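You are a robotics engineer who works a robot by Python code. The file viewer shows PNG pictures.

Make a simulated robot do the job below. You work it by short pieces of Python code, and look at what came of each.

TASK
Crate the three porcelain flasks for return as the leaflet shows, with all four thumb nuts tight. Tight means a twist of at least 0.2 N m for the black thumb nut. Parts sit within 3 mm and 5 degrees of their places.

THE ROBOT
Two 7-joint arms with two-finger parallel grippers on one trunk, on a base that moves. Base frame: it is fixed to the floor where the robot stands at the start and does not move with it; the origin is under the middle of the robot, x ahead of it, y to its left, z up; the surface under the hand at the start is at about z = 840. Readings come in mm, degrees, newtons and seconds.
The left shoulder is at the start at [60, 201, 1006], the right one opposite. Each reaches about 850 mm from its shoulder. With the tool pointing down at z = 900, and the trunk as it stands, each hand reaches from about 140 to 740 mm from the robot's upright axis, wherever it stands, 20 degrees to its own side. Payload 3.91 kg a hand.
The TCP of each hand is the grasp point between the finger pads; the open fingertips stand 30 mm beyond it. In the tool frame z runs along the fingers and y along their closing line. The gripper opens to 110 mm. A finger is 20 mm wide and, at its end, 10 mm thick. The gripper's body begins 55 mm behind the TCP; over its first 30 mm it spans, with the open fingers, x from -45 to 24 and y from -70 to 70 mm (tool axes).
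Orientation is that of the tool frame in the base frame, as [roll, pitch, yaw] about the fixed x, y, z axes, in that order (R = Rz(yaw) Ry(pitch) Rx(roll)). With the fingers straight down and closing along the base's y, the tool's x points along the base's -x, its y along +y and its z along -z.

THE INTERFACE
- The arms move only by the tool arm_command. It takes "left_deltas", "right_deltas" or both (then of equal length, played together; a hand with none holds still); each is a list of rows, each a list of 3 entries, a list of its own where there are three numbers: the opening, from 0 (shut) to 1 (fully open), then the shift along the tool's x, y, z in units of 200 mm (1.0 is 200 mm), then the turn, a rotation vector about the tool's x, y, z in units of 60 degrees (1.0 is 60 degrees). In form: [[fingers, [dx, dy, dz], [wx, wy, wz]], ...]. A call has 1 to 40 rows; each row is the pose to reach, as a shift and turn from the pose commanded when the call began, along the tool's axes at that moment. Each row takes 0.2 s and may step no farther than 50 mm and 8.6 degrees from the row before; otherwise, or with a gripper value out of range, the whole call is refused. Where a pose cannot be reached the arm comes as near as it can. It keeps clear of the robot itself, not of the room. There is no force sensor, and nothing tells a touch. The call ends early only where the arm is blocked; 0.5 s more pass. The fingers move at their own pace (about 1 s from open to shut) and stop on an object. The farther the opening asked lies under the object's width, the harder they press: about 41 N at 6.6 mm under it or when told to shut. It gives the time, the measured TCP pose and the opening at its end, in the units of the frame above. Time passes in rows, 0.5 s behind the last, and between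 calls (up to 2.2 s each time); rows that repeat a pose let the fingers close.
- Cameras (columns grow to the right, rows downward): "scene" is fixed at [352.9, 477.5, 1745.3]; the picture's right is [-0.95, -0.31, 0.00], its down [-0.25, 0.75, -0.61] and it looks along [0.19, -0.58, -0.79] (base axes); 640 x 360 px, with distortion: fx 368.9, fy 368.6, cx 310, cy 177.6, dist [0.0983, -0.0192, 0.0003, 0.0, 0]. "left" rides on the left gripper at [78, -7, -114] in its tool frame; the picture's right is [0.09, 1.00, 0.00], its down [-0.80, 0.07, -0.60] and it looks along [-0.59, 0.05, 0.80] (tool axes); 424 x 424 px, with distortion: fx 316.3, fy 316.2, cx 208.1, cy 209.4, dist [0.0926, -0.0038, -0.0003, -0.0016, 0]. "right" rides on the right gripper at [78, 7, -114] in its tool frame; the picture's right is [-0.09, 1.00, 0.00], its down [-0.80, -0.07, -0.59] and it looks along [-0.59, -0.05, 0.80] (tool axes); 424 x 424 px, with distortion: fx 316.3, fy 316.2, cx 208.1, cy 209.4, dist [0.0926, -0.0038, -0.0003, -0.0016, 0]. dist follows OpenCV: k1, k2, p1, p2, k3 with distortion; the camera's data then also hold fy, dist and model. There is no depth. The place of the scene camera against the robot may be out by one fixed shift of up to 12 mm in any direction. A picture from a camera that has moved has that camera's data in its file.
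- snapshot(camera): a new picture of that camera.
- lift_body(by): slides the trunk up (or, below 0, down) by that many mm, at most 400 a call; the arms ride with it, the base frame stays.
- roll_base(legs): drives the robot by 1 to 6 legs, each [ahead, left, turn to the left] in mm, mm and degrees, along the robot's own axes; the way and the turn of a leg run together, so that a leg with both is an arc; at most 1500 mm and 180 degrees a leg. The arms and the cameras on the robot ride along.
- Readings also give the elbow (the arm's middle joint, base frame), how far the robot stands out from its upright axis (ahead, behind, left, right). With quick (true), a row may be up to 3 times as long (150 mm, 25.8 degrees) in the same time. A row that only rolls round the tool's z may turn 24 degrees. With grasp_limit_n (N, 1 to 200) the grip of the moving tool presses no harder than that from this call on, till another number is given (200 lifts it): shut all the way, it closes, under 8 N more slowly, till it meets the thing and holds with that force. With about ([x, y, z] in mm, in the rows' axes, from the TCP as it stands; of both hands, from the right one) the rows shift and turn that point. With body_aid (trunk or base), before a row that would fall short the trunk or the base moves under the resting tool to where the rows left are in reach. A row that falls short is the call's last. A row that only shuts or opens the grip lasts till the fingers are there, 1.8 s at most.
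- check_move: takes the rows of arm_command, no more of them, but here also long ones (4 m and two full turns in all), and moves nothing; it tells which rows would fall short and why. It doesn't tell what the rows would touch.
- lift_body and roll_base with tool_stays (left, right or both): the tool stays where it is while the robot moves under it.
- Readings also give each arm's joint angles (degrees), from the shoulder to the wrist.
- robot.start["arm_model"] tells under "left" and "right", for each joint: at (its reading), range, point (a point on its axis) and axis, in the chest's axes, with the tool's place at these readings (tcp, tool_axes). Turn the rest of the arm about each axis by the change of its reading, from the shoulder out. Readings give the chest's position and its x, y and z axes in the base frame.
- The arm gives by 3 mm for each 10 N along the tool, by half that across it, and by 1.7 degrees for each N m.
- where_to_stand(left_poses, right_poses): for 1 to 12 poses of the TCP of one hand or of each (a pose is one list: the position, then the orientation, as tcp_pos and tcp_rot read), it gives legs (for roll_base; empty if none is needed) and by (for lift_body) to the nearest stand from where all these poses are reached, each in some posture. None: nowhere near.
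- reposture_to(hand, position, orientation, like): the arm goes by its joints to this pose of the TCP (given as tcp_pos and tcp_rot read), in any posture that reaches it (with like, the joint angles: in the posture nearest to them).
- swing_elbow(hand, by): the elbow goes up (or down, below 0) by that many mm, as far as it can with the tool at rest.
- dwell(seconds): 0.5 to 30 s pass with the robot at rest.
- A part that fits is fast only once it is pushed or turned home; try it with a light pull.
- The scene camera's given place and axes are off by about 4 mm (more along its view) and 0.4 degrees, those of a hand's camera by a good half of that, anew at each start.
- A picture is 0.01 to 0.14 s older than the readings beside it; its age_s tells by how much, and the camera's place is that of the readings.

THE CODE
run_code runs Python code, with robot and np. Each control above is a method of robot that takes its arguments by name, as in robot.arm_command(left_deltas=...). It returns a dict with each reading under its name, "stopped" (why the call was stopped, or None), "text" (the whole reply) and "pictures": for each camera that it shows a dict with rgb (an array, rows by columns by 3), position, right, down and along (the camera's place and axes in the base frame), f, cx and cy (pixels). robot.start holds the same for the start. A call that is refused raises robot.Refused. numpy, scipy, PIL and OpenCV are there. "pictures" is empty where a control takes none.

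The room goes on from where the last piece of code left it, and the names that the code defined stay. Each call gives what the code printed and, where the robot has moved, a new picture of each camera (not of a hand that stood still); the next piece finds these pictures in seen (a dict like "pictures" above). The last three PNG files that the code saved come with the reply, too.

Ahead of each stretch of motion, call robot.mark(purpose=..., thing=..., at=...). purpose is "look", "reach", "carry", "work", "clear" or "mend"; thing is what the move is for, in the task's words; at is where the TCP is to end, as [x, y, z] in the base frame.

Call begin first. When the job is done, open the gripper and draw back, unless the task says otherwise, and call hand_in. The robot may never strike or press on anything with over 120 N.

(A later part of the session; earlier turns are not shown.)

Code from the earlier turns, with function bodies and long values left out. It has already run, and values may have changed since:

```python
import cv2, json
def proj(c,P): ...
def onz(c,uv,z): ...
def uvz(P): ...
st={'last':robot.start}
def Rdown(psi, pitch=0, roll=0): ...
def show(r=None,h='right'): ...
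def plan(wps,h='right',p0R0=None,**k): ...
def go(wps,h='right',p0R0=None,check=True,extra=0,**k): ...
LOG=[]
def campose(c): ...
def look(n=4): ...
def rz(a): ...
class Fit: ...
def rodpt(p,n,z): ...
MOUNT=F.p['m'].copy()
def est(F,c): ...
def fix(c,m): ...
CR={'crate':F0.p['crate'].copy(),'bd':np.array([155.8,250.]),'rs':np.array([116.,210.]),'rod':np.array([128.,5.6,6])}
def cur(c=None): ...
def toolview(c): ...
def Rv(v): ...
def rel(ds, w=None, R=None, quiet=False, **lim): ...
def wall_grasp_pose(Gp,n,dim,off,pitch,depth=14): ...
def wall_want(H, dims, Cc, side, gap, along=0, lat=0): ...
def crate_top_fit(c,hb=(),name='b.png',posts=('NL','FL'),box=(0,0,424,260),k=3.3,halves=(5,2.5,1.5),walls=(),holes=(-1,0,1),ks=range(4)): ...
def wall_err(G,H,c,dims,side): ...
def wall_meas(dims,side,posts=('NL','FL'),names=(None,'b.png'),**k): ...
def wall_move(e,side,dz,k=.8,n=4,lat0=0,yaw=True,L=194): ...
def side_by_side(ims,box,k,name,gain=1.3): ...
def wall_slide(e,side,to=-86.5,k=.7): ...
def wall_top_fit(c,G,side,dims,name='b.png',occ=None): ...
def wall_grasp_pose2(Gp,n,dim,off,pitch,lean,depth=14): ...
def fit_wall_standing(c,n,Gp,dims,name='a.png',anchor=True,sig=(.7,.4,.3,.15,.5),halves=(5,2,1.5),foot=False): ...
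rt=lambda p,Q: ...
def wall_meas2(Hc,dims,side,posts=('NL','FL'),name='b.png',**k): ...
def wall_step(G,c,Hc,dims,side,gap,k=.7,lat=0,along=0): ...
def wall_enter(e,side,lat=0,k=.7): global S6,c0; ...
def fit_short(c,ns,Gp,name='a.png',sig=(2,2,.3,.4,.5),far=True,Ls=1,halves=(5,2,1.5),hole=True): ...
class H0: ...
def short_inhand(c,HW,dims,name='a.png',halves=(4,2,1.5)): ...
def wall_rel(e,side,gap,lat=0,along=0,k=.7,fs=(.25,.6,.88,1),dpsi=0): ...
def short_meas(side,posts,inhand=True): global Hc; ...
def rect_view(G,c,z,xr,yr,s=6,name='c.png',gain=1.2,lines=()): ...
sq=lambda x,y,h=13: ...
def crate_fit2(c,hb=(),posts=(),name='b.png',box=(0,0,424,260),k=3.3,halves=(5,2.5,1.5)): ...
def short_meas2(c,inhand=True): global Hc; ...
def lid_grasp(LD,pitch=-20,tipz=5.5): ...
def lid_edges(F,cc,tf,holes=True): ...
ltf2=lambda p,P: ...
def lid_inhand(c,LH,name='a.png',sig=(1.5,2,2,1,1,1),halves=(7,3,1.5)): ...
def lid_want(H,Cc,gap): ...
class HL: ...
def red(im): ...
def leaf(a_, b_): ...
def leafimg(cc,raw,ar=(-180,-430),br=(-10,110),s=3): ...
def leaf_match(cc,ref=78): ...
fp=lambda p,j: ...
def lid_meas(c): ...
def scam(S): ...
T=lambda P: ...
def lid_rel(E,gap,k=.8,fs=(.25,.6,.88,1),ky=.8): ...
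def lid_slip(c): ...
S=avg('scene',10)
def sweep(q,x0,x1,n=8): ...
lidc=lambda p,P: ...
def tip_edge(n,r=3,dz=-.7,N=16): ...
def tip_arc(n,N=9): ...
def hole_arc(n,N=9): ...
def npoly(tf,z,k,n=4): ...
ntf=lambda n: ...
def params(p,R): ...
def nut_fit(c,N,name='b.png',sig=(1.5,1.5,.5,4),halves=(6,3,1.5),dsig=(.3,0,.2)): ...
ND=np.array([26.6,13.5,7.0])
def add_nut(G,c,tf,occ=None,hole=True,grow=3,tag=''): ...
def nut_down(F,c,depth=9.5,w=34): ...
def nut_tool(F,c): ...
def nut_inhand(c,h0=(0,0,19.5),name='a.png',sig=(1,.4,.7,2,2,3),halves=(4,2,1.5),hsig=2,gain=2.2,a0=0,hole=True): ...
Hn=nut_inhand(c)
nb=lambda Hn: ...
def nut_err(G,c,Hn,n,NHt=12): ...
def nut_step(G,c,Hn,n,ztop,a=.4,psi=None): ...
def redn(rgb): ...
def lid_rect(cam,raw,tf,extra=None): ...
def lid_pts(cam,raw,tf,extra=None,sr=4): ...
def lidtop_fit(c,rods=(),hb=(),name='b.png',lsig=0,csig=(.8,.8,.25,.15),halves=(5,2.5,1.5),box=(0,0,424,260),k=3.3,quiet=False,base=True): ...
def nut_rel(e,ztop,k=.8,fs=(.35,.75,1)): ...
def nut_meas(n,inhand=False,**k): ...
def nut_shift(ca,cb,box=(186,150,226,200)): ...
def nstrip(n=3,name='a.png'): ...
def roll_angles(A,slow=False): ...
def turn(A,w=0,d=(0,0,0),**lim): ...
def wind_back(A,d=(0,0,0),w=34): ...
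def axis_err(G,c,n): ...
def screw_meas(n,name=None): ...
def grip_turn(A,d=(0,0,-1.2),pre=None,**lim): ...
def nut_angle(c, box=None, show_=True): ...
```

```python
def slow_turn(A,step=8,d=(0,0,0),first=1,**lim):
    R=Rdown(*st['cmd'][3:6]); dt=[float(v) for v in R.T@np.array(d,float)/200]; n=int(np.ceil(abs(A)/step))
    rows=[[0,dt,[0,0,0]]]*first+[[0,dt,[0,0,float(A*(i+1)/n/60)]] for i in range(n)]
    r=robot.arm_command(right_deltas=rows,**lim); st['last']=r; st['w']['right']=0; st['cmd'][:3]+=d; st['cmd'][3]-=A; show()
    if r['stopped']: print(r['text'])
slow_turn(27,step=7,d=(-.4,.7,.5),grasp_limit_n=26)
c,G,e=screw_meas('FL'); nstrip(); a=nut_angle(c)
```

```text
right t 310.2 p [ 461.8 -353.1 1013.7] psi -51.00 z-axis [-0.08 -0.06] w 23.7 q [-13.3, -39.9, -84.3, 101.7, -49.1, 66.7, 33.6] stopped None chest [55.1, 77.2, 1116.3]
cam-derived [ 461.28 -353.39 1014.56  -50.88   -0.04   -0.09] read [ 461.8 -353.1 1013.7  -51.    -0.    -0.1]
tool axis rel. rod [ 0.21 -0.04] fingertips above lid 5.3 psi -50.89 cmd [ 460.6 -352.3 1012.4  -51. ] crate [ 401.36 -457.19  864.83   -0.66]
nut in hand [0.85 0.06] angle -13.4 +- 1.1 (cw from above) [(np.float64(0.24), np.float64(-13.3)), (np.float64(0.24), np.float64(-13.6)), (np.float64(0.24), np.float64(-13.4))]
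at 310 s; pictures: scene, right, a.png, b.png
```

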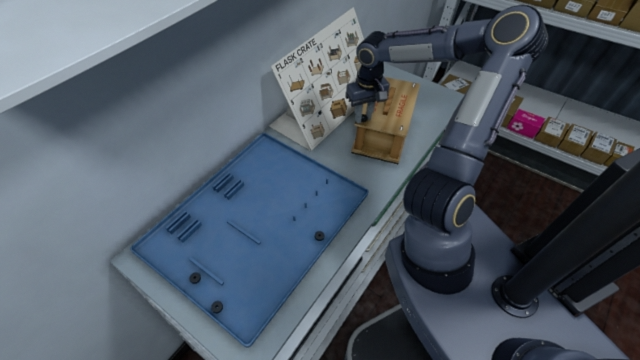

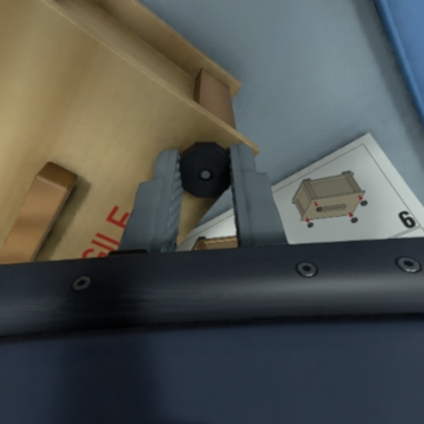

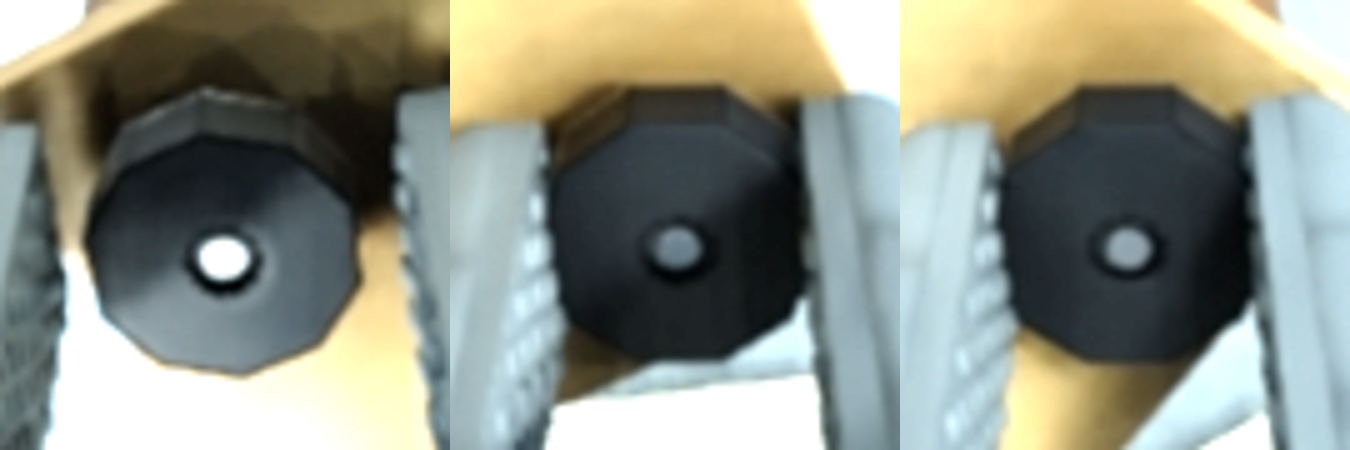

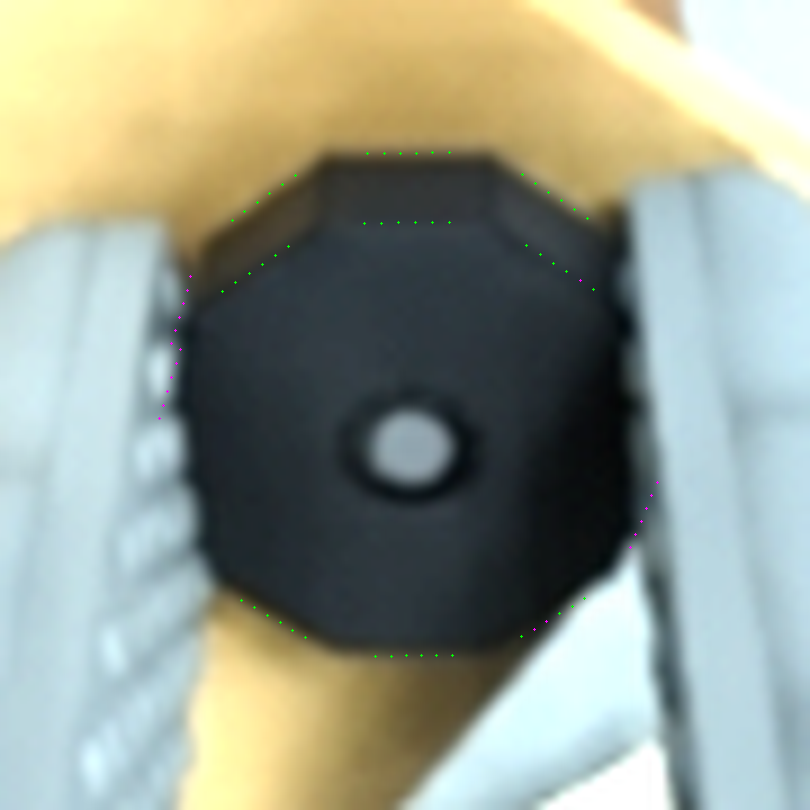

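```python
turn(126,d=(0,0,-.5))
c,G,e=screw_meas('FL'); nstrip(); a=nut_angle(c)
```

```text
right t 312.1 p [ 462.1 -353.2 1013.4] psi -177.10 z-axis [-0.  0.] w 23.7 q [-19.5, -17.2, -110.9, 101.7, -18.2, 52.7, 135.9] stopped None chest [55.1, 77.1, 1116.0]
cam-derived [ 459.2  -353.04 1013.9  -177.13    0.08    0.01] read [ 462.1 -353.2 1013.4 -177.1   -0.    -0. ]
tool axis rel. rod [-0.98  0.28] fingertips above lid 4.4 psi -177.12 cmd [ 460.6 -352.3 1011.9 -177. ] crate [ 400.81 -457.1   864.85   -0.8 ]
nut in hand [0.99 0.05] angle -13.9 +- 1.2 (cw from above) [(np.float64(0.19), np.float64(-13.9)), (np.float64(0.09), np.float64(-13.9)), (np.float64(0.09), np.float64(-13.8))]
at 312 s; pictures: scene, right, a.png, b.png
```

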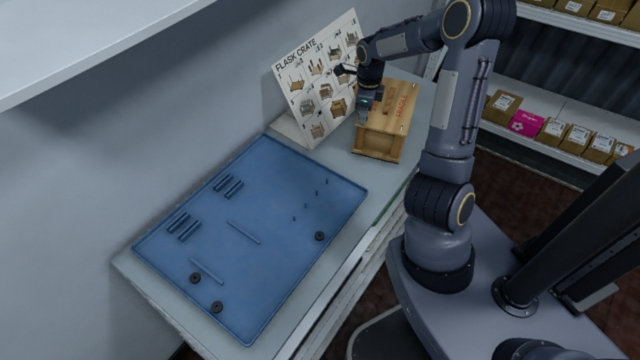

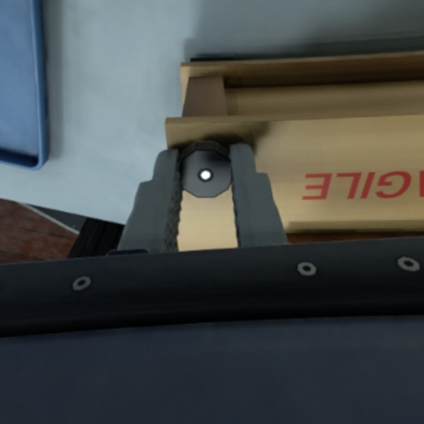

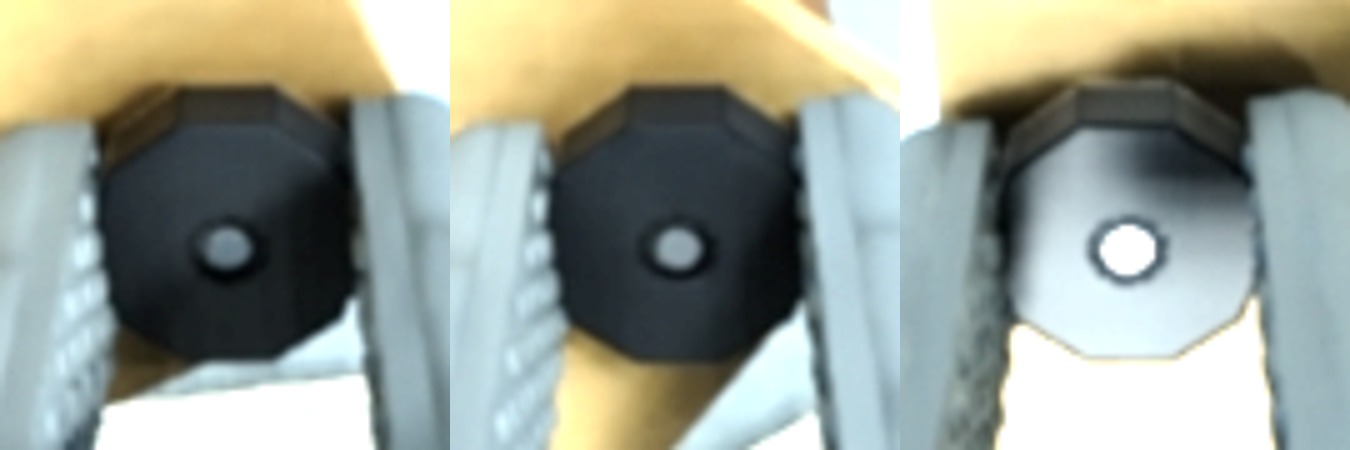

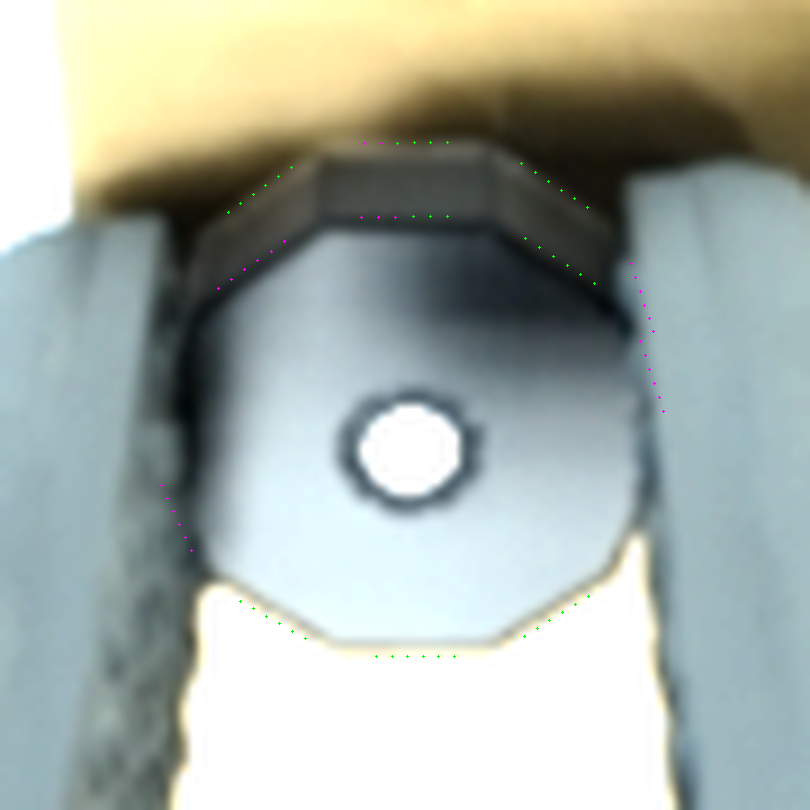

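```python
wind_back(333,d=(.4,-.3,1.0))
grip_turn(170,d=(0,0,-1.2))
c,G,e=screw_meas('FL'); nstrip(); a=nut_angle(c); print('expected angle without slip %.1f'%((-13.9+333+18)%36-18))
```

```text
right t 316.3 p [ 462.  -353.4 1015.1] psi 156.30 z-axis [ 0.18 -0.08] w 33.7 q [-22.5, -66.5, -64.0, 101.6, -74.3, 93.5, -159.3] stopped None chest [56.8, 75.6, 1115.6]
right t 319.4 p [ 461.2 -354.2 1014.8] psi -14.10 z-axis [-0.15 -0.17] w 25.1 q [-14.7, -46.9, -78.8, 101.7, -56.5, 73.0, 1.8] stopped None chest [55.6, 76.6, 1116.3]
cam-derived [ 462.15 -352.74 1014.23  -14.01   -0.07   -0.2 ] read [ 461.2 -354.2 1014.8  -14.1   -0.1   -0.2]
tool axis rel. rod [ 0.07 -0.28] fingertips above lid 4.5 psi -13.98 cmd [ 461.  -352.6 1011.7  -14. ] crate [ 401.61 -456.62  864.87   -0.95]
nut in hand [1.15 0.01] angle -5.2 +- 1.2 (cw from above) [(np.float64(0.19), np.float64(-5.1)), (np.float64(0.19), np.float64(-4.6)), (np.float64(0.19), np.float64(-5.2))]
expected angle without slip -4.9
at 319 s; pictures: scene, right, a.png, b.png
```

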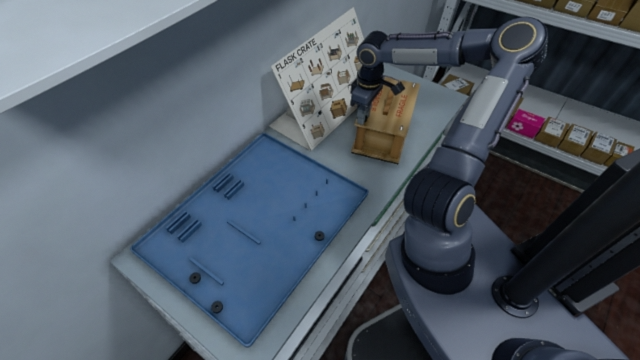

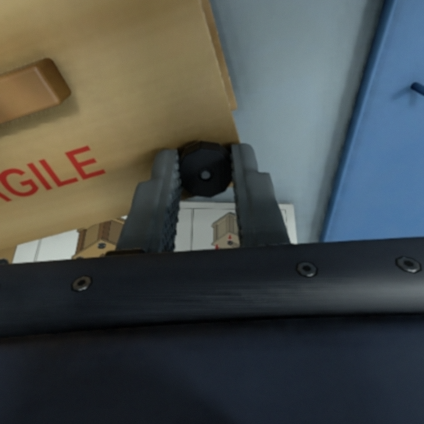

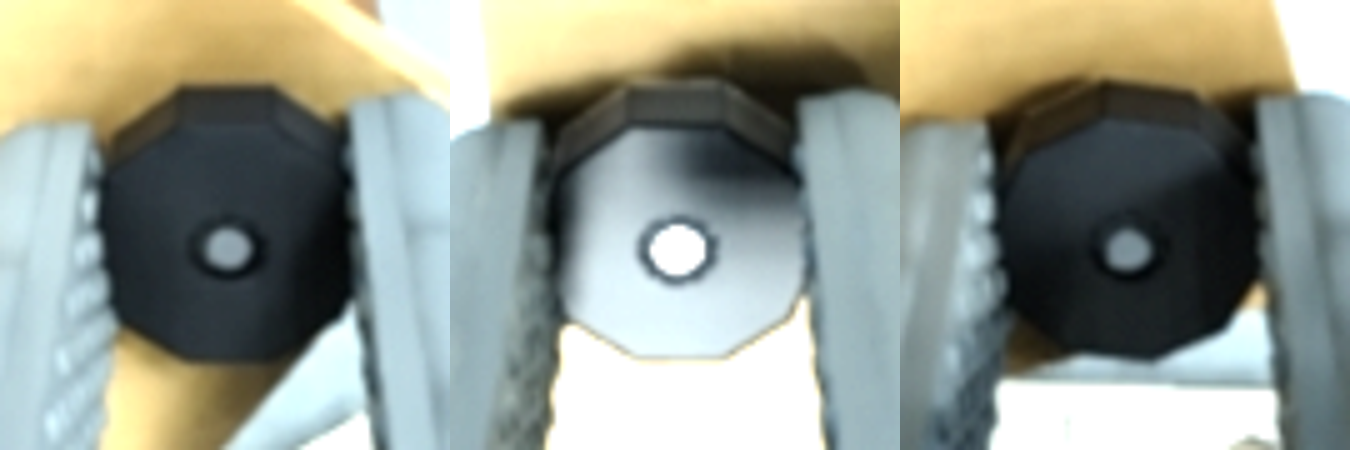

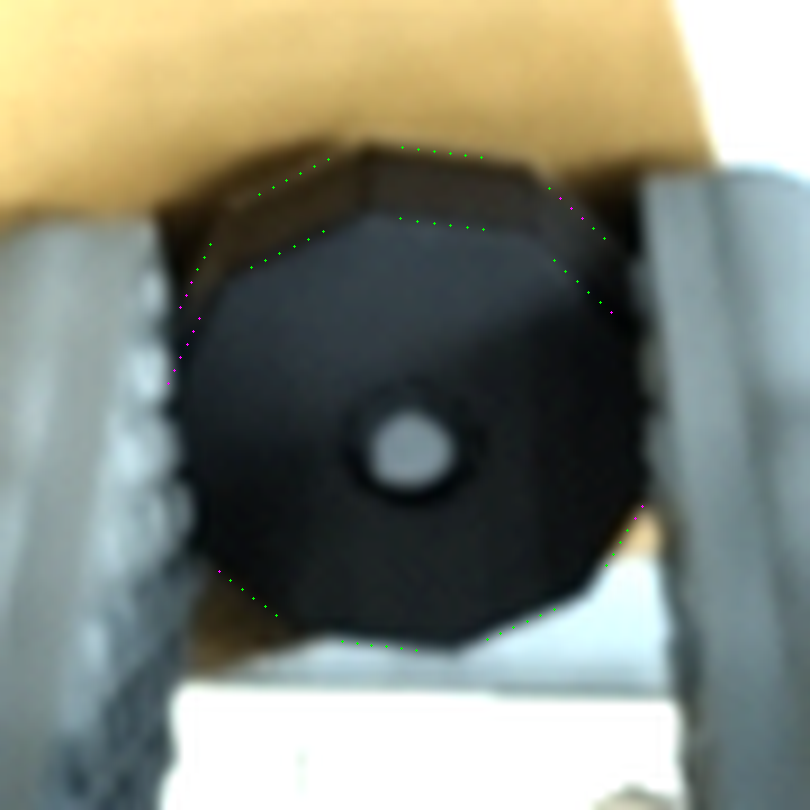

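```python
a0=a; turn(172,d=(0,0,-.4))
c,G,e=screw_meas('FL'); nstrip(); a=nut_angle(c,show_=False); print('before',a0)
```

```text
right t 321.7 p [ 462.3 -353.4 1014.3] psi 173.70 z-axis [-0.01 -0.1 ] w 25.1 q [-19.9, -17.1, -111.3, 101.6, -17.9, 52.7, 144.8] stopped None chest [55.9, 77.0, 1116.6]
cam-derived [ 461.94 -353.58 1013.99 -186.37   -0.      0.1 ] read [ 462.3 -353.4 1014.3 -186.3   -0.     0.1]
tool axis rel. rod [-0.6   0.33] fingertips above lid 4.6 psi -186.35 cmd [ 461.  -352.6 1011.3 -186. ] crate [ 401.86 -457.34  864.84   -0.94]
nut in hand [1.24 0.15] angle -4.5 +- 1.1 (cw from above) [(np.float64(0.09), np.float64(-4.4)), (np.float64(0.1), np.float64(-4.2)), (np.float64(0.09), np.float64(-4.5))]
before -5.232830241432424
at 322 s; pictures: scene, right, a.png
```

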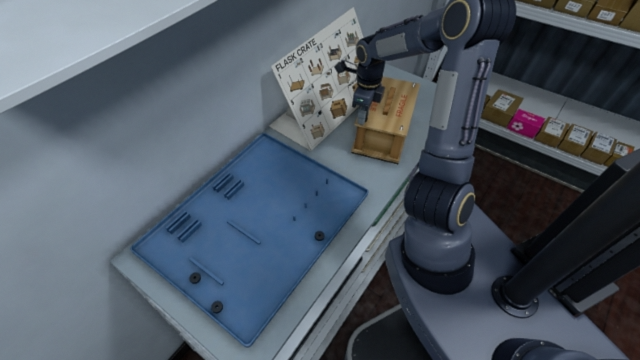

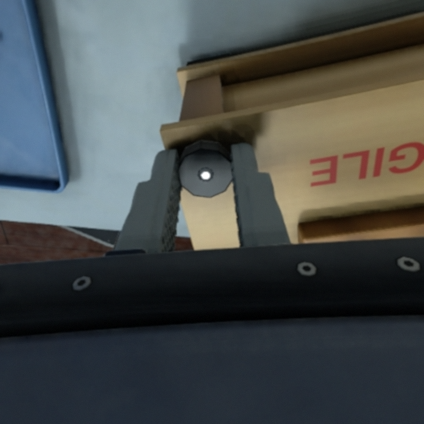

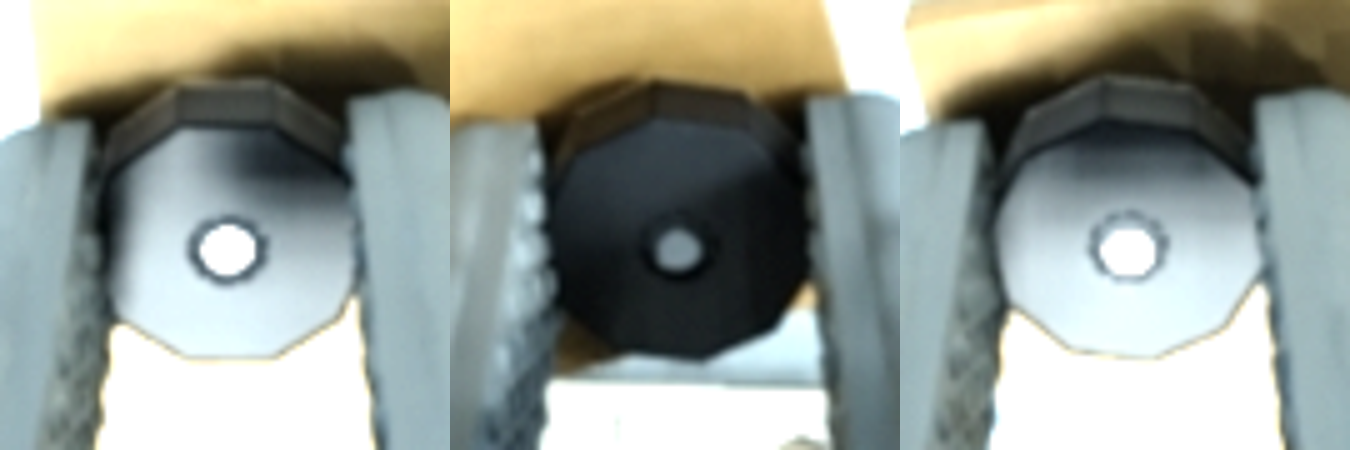

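```python
a0=a; wind_back(342,d=(0,0,1.2))
grip_turn(170,d=(0,0,-1.2))
c,G,e=screw_meas('FL'); nstrip(); a=nut_angle(c,show_=False); print('expected angle without slip %.1f'%((a0+342+18)%36-18))
```

```text
right t 326.4 p [ 463.3 -353.4 1013.2] psi 155.90 z-axis [0.04 0.09] w 34.3 q [-22.9, -67.0, -64.1, 101.6, -74.7, 93.7, -158.7] stopped None chest [55.9, 76.4, 1116.5]
right t 329.6 p [ 461.  -352.6 1012.2] psi -14.20 z-axis [-0.1   0.02] w 23.6 q [-15.0, -47.8, -78.4, 101.8, -57.3, 73.7, 2.4] stopped None chest [55.4, 76.4, 1116.0]
cam-derived [ 459.68 -352.5  1012.31  -14.22   -0.15   -0.07] read [ 461.  -352.6 1012.2  -14.2   -0.1   -0. ]
tool axis rel. rod [-0.71 -0.11] fingertips above lid 2.5 psi -14.18 cmd [ 461.  -352.6 1011.3  -14. ] crate [ 400.8  -456.56  864.88   -0.92]
nut in hand [-0.33  0.25] angle 13.9 +- 1.2 (cw from above) [(np.float64(0.14), np.float64(13.7)), (np.float64(0.14), np.float64(13.9)), (np.float64(0.14), np.float64(14.0))]
expected angle without slip 13.5
at 330 s; pictures: scene, right, a.png
```

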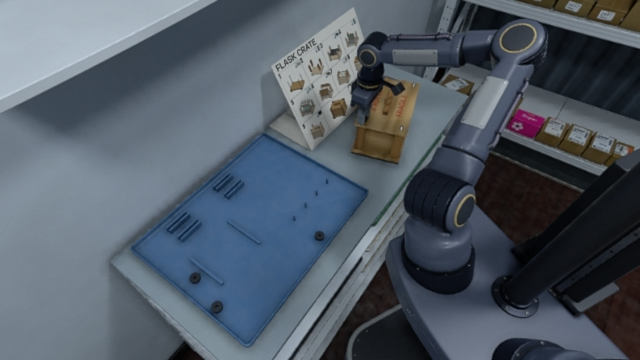

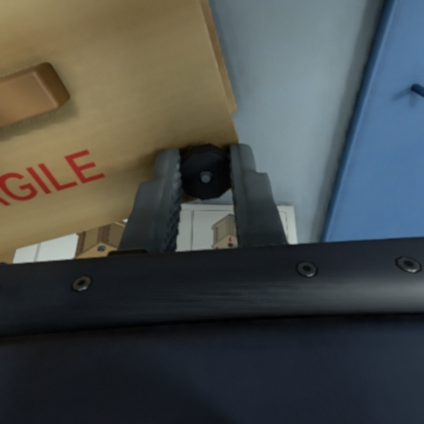

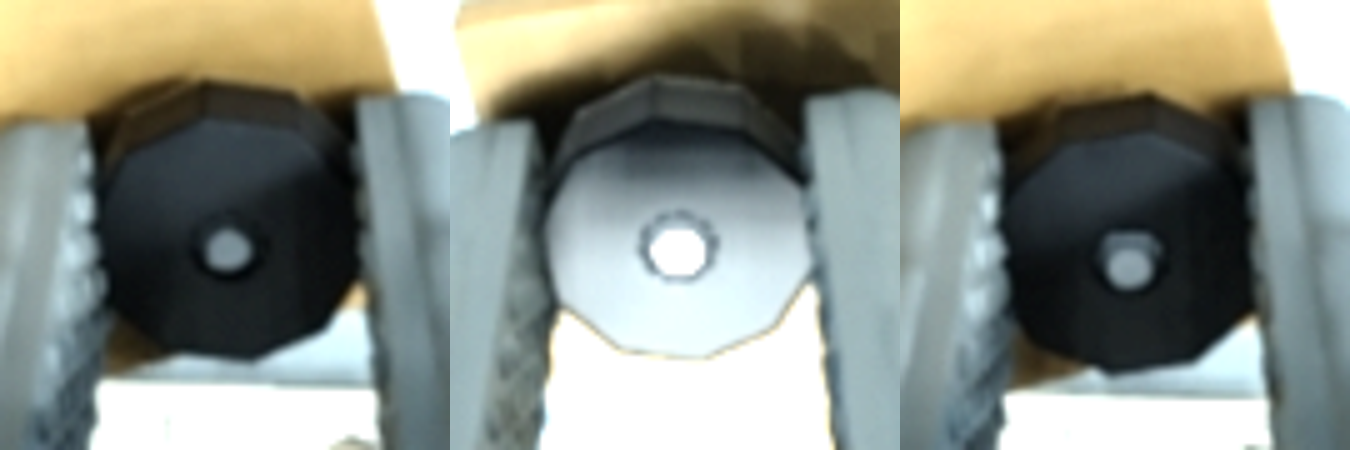

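```python
a0=a; turn(172,d=(0,0,.3))
c,G,e=screw_meas('FL'); nstrip(); a=nut_angle(c,show_=False); print('before',a0)
```

```text
right t 332.0 p [ 463.8 -354.2 1011.9] psi 173.70 z-axis [ 0.2  -0.02] w 23.6 q [-19.8, -17.4, -111.4, 101.7, -17.8, 52.2, 144.7] stopped None chest [56.7, 77.2, 1116.2]
cam-derived [ 462.34 -353.77 1012.03 -186.38   -0.28   -0.09] read [ 463.8 -354.2 1011.9 -186.3   -0.2    0. ]
tool axis rel. rod [0.33 0.19] fingertips above lid 2.7 psi -186.35 cmd [ 461.  -352.6 1011.6 -186. ] crate [ 401.66 -457.33  864.84   -0.95]
nut in hand [-0.2   0.08] angle 12.4 +- 1.1 (cw from above) [(np.float64(0.11), np.float64(12.2)), (np.float64(0.11), np.float64(12.3)), (np.float64(0.11), np.float64(12.4))]
before 13.863347934688377
at 332 s; pictures: scene, right, a.png
```

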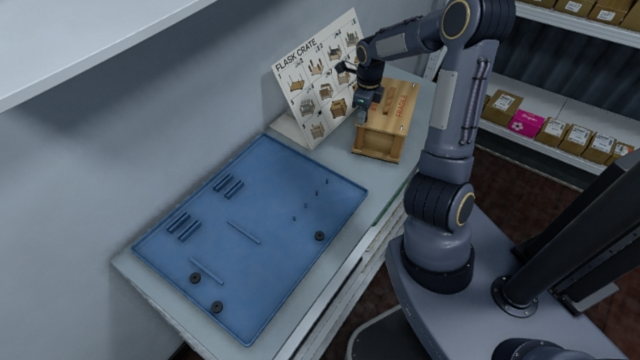

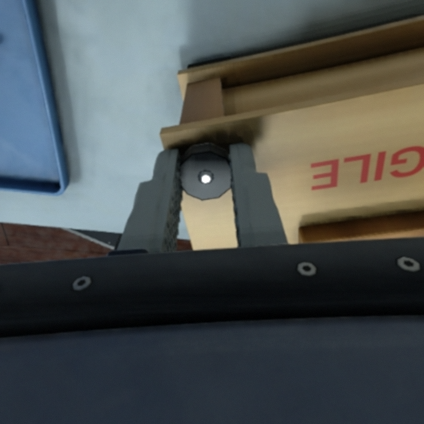

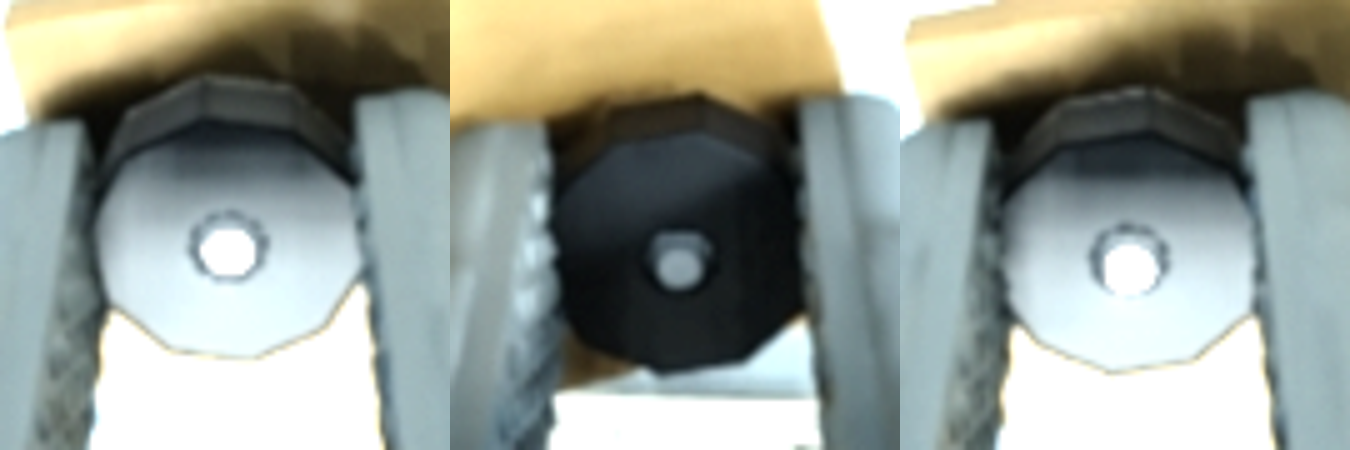

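```python
a0=a; wind_back(342,d=(-.2,0,1.0))
grip_turn(170,d=(0,0,-.8))
c,G,e=screw_meas('FL'); nstrip(); a=nut_angle(c,show_=False); print('expected angle without slip %.1f'%((a0+342+18)%36-18))
```

```text
right t 336.7 p [ 463.1 -351.8 1012.9] psi 156.40 z-axis [ 0.42 -0.29] w 33.7 q [-22.6, -67.3, -63.4, 102.0, -75.0, 93.9, -158.9] stopped None chest [55.2, 75.2, 1114.4]
right t 340.2 p [ 461.8 -353.2 1013.7] psi -13.50 z-axis [-0.14 -0.17] w 23.5 q [-15.4, -48.6, -77.8, 101.8, -58.4, 74.4, 2.4] stopped None chest [56.0, 76.7, 1116.6]
cam-derived [ 460.91 -352.93 1014.36  -13.45   -0.05   -0.26] read [ 461.8 -353.2 1013.7  -13.5   -0.1   -0.2]
tool axis rel. rod [ 0.98 -0.48] fingertips above lid 3.7 psi -13.41 cmd [ 460.8 -352.6 1011.8  -14. ] crate [ 400.55 -456.61  864.96   -0.95]
nut in hand [ 2.52 -0.04] angle 1.7 +- 1.3 (cw from above) [(np.float64(0.26), np.float64(1.5)), (np.float64(0.24), np.float64(1.8)), (np.float64(0.22), np.float64(1.7))]
expected angle without slip -5.6
at 340 s; pictures: scene, right, a.png
```

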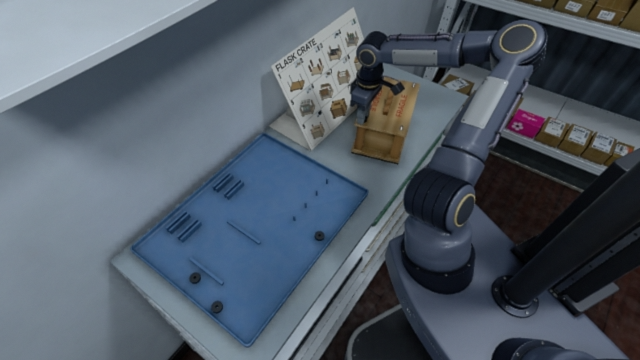

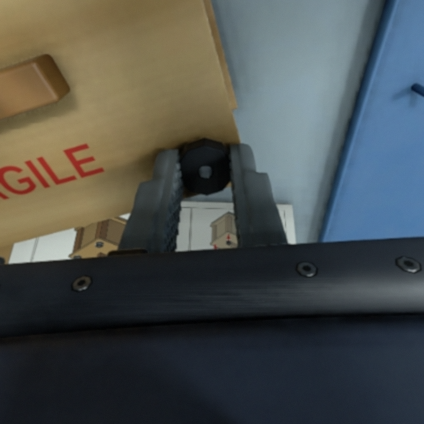

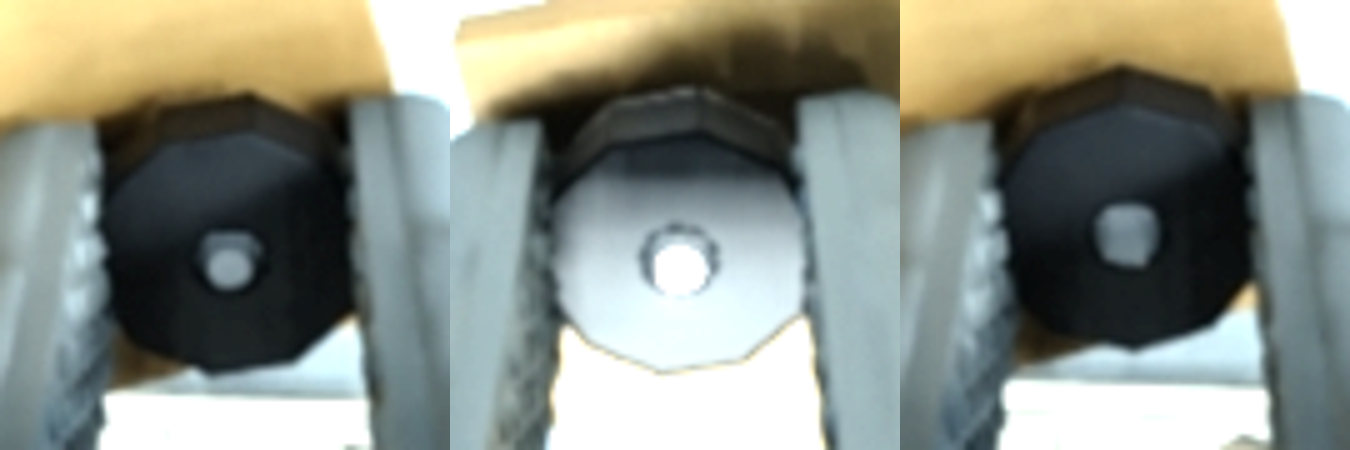

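```python
robot.mark(purpose='clear',thing='first thumb nut',at=[462,-340,1065])
psi_loaded=params(*est(G,c))[3]-G.p['crate'][3]; ql=st['last']['right_joint angles']
rel([[0,0,0]],w=36)
c,G,e=screw_meas('FL'); print('spring-back',params(*est(G,c))[3]-G.p['crate'][3]-psi_loaded, np.array(st['last']['right_joint angles'])-ql); a=nut_angle(c); nstrip()
```

```text
right t 341.0 p [ 462.9 -353.6 1014.4] psi -14.00 z-axis [-0.15 -0.17] w 35.7 q [-15.4, -48.5, -77.8, 101.6, -58.3, 74.4, 2.8] stopped None chest [55.9, 76.7, 1116.6]
cam-derived [ 462.06 -354.24 1013.43  -14.05   -0.     -0.21] read [ 462.9 -353.6 1014.4  -14.    -0.1   -0.2]
tool axis rel. rod [ 1.33 -1.14] fingertips above lid 4.3 psi -14.02 cmd [ 460.8 -352.6 1011.8  -14. ] crate [ 400.96 -456.95  864.82   -0.95]
spring-back -0.5997759883553488 [ 0.   0.1  0.  -0.2  0.1  0.   0.4]
nut in hand [-1.57  0.31] angle 0.4 +- 1.3 (cw from above) [(np.float64(0.34), np.float64(-0.0)), (np.float64(0.3), np.float64(0.4)), (np.float64(0.43), np.float64(-0.8))]
at 341 s; pictures: scene, right, b.png, a.png
```

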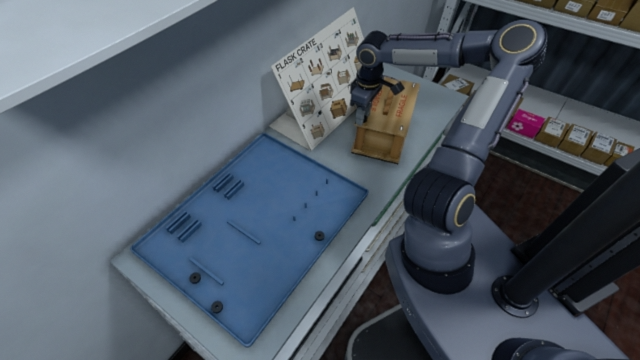

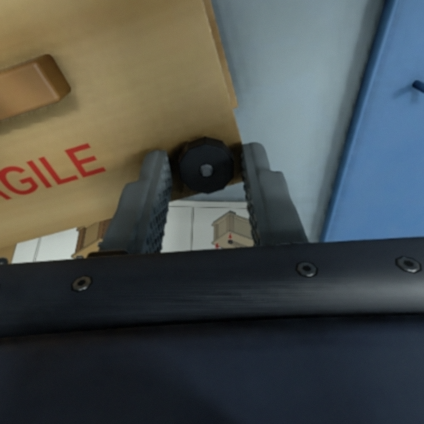

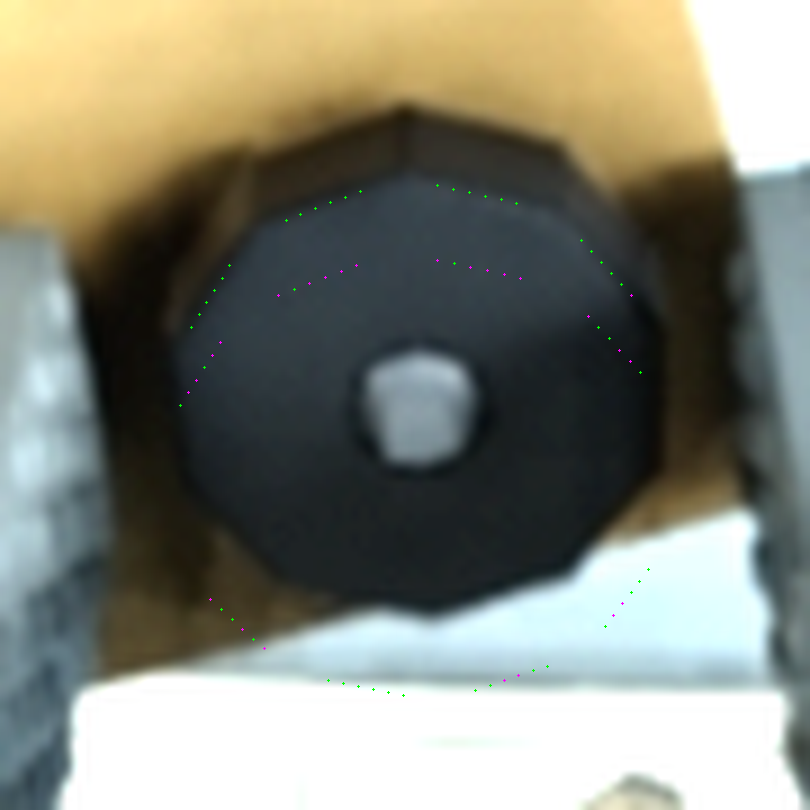

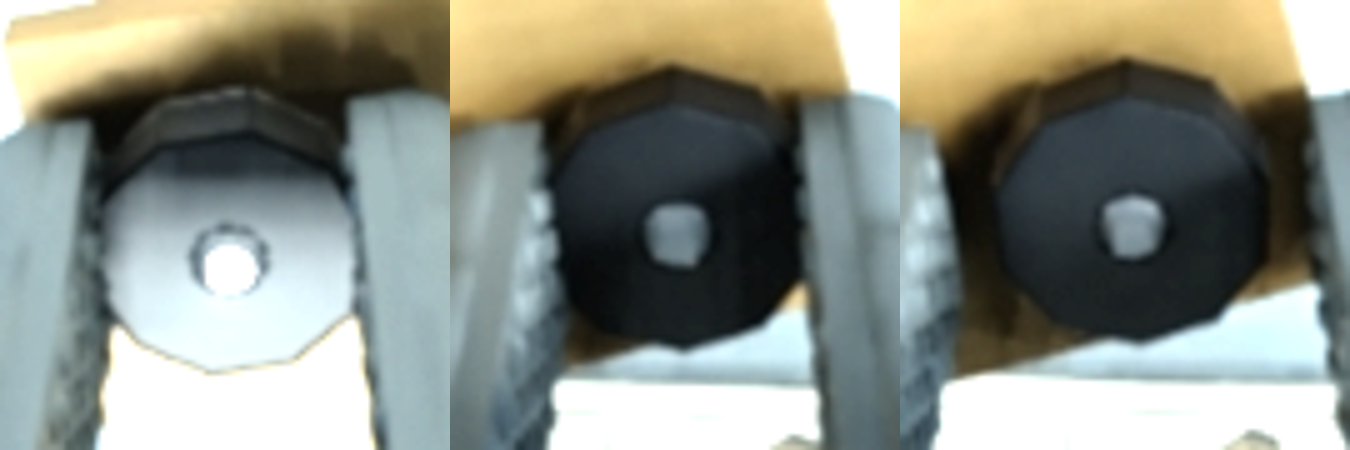

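```python
DONE=['FL']; CR['crate']=np.array([401.1,-456.9,864.83,-.93])
st['cmd'][:3]=.5*st['cmd'][:3]+.5*cur()[0]
N2=np.array([485.9,-3.7,856.0,0])
robot.mark(purpose='reach',thing='second thumb nut',at=[486,-4,876])
x=params(*cur())
wps=[[x[0],x[1],1062,x[3],0,0,36],[N2[0],N2[1]-25,1010,-18,0,0,38],[N2[0],N2[1],922,-18,0,0,38]]
X,rows=plan(wps,'right',cur(),blend=[25,60]); print(len(rows),robot.check_move(right_deltas=rows)['text']); print(X[:,:3].round().tolist())
s_=scam(S)
for uv in ((333.5,241.5),(320,236)): print(uvz(onz(s_,uv,856)))
```

```text
13 every row is in reach
[[462.0, -354.0, 1035.0], [464.0, -332.0, 1058.0], [467.0, -294.0, 1052.0], [470.0, -256.0, 1046.0], [472.0, -217.0, 1040.0], [475.0, -179.0, 1034.0], [478.0, -141.0, 1028.0], [481.0, -103.0, 1022.0], [483.0, -66.0, 1014.0], [485.0, -33.0, 995.0], [486.0, -15.0, 961.0], [486.0, -7.0, 935.0], [486.0, -4.0, 922.0]]
[[419.73 143.85 856.  ]]
[[458.95 152.6  856.  ]]
at 341 s; pictures: scene
```

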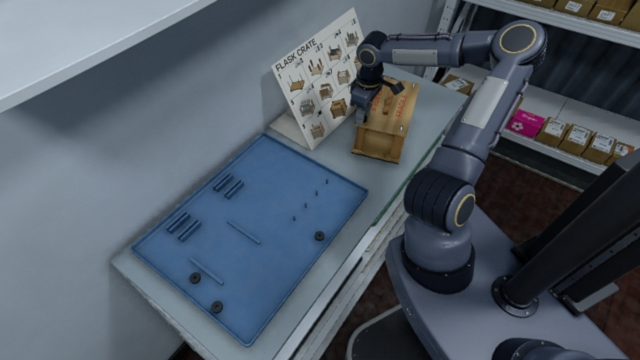

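```python
wps[0][2]=1072
go(wps,p0R0=cur(),blend=[22,60],extra=1)
c=look(8)
def nut_fit0(c,N):
    u=proj(fix(c,MOUNT),N[:3])[0]; im=c['rgb'].astype(float).mean(2); x0,y0=int(u[0])-14,int(u[1])-14
    sm=cv2.GaussianBlur(im,(0,0),2.5)[y0:y0+29,x0:x0+29]-cv2.GaussianBlur(im,(0,0),6)[y0:y0+29,x0:x0+29]; k=np.unravel_index(sm.argmin(),sm.shape)
    P=onz(fix(c,MOUNT),[x0+k[1],y0+k[0]],N[2]); best=None
    for a0 in (0,12,24):
        F=Fit(); F.view(c,.8,.05); F.par('nd',ND,(.3,0,.2)); F.par('n',[*np.ravel(P)[:2],N[2],a0],(1.5,1.5,.4,12)); add_nut(F,c,ntf('n')); F.solve((3,2,1.5))
        r=np.concatenate([e['r']-np.mean(e['r']) for e in F.E[:10] if len(e['k'])>2]); s=np.sqrt(np.mean(r**2))
        if best is None or s<best[0]: best=(s,F)
    F=best[1]; F.report(['n','nd']); u=proj(F.cam(0),F.p['n'][:3])[0].round().astype(int); F.draw(c,'b.png',(u[0]-55,u[1]-50,u[0]+55,u[1]+50),8,1.5); return F
F=nut_fit0(c,N2); t,a=nut_tool(F,c)
```

```text
right t 344.7 p [485.3  -4.4 921.1] psi -17.90 z-axis [ 0.19 -0.06] w 37.6 q [-6.6, 17.8, -50.4, 136.1, -4.4, 18.8, 26.4] stopped None chest [56.9, 77.2, 1116.1]
cam-derived [484.41  -4.2  921.97 -18.07   0.27   0.01] read [485.3  -4.4 921.1 -17.9   0.2   0. ]
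n [496.68   0.24 856.01   7.83] +- [0.79 0.74 0.4  4.41]
nd [26.66 13.5   7.06] +- [0.27 0.   0.19]
nut top in tool [-9.86  7.86 65.97] flat angle 7.9
at 345 s; pictures: scene, right, b.png
```

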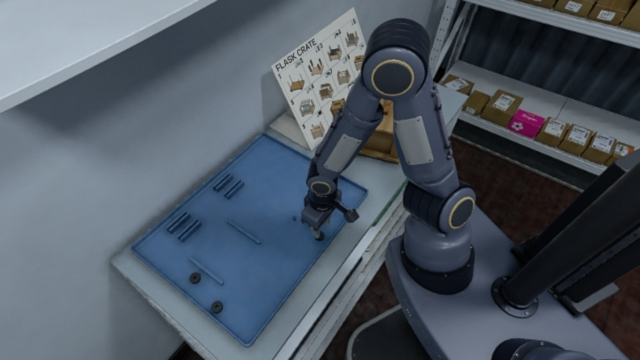

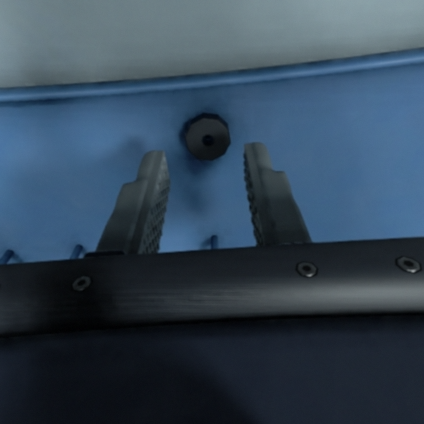

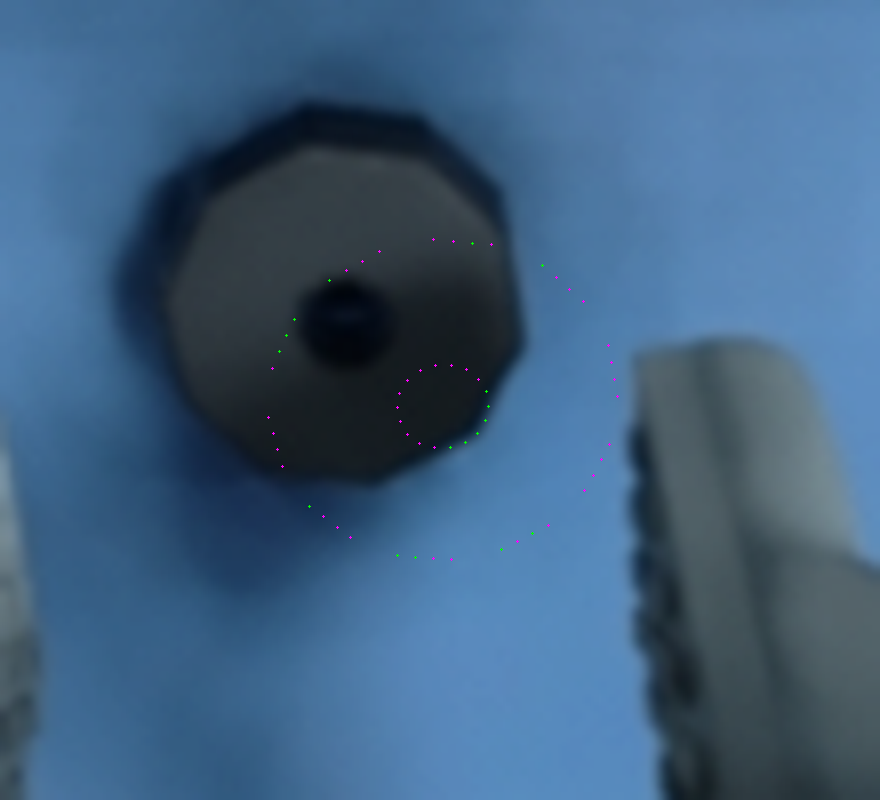

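```python
def nut_fit0(c,N,r=9):
    u=proj(fix(c,MOUNT),N[:3])[0]; im=np.log(c['rgb'].astype(float).mean(2)+3); x0,y0=int(u[0])-r,int(u[1])-r
    sm=cv2.GaussianBlur(im,(0,0),2.5)[y0:y0+2*r+1,x0:x0+2*r+1]; k=np.unravel_index(sm.argmin(),sm.shape)
    P=onz(fix(c,MOUNT),[x0+k[1],y0+k[0]],N[2]); best=None
    for a0 in (0,12,24):
        F=Fit(); F.view(c,.8,.05); F.par('nd',ND,(.3,0,.2)); F.par('n',[*np.ravel(P)[:2],N[2],a0],(1.5,1.5,.4,12)); add_nut(F,c,ntf('n')); F.solve((3,2,1.5))
        r_=np.concatenate([e['r']-np.mean(e['r']) for e in F.E[:10] if len(e['k'])>2]); s=np.sqrt(np.mean(r_**2))
        if best is None or s<best[0]: best=(s,F)
    F=best[1]; F.report(['n','nd']); u=proj(F.cam(0),F.p['n'][:3])[0].round().astype(int); F.draw(c,'b.png',(u[0]-55,u[1]-50,u[0]+55,u[1]+50),8,1.5); return F
F=nut_fit0(c,N2); t,a=nut_tool(F,c)
```

```text
n [487.69  -4.19 855.98   5.81] +- [0.77 0.73 0.39 2.5 ]
nd [26.5  13.5   7.22] +- [0.17 0.   0.08]
nut top in tool [-2.53  1.   66.1 ] flat angle 5.9
at 345 s; pictures: b.png
```

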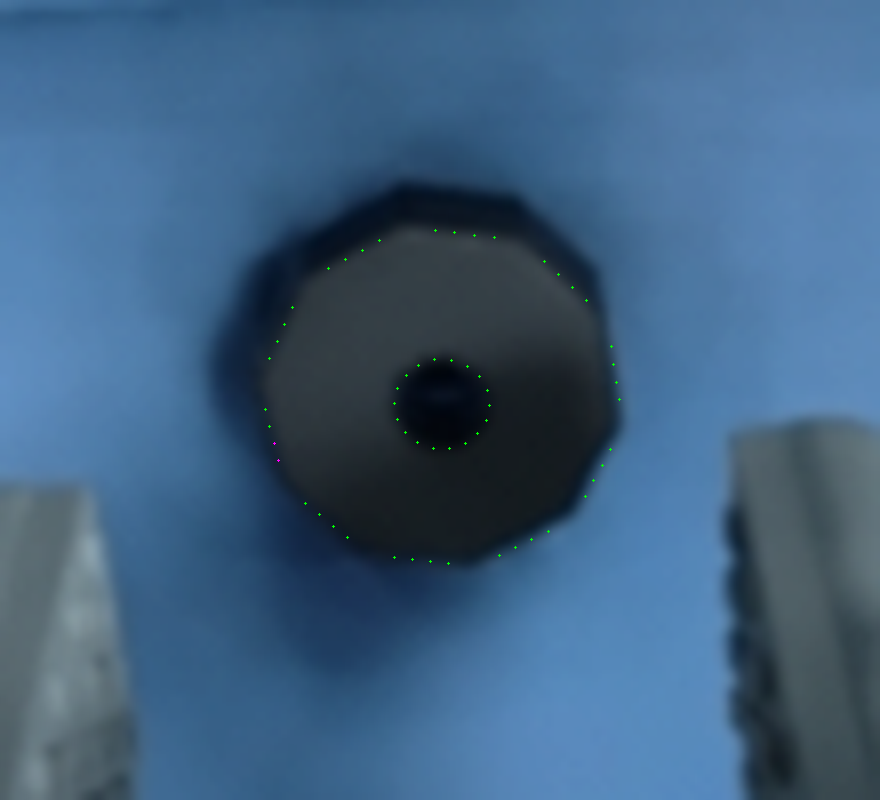

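```python
N2=F.p['n'].copy()
nut_down(F,c,depth=9.7)
c=look(8); F=nut_fit(c,N2,sig=(1,1,.4,2)); t,a=nut_tool(F,c)
```

```text
right t 346.0 p [486.2  -4.1 879.1] psi -12.10 z-axis [ 0.03 -0.31] w 34.6 q [10.0, 26.6, -35.8, 135.3, 0.1, 9.0, 16.3] stopped None chest [57.2, 77.3, 1116.2]
cam-derived [486.24  -4.91 877.27 -12.19   0.1   -0.28] read [486.2  -4.1 879.1 -12.1   0.1  -0.3]
n [487.52  -4.58 856.01   5.35] +- [0.68 0.64 0.39 1.51]
nd [26.5  13.5   7.33] +- [0.17 0.   0.1 ]
00[4]0.30 01[4]0.19 02[4]-0.36 03[4]0.41 04[4]-0.22 05[4]-0.28 06[4]0.38 07[4]1.17 08[4]-0.31 09[4]0.22 0h[6]-0.08 0h[5]0.13 0h[5]-0.15
nut top in tool [-1.09  0.42 21.13] flat angle -0.5
at 346 s; pictures: scene, right, b.png
```

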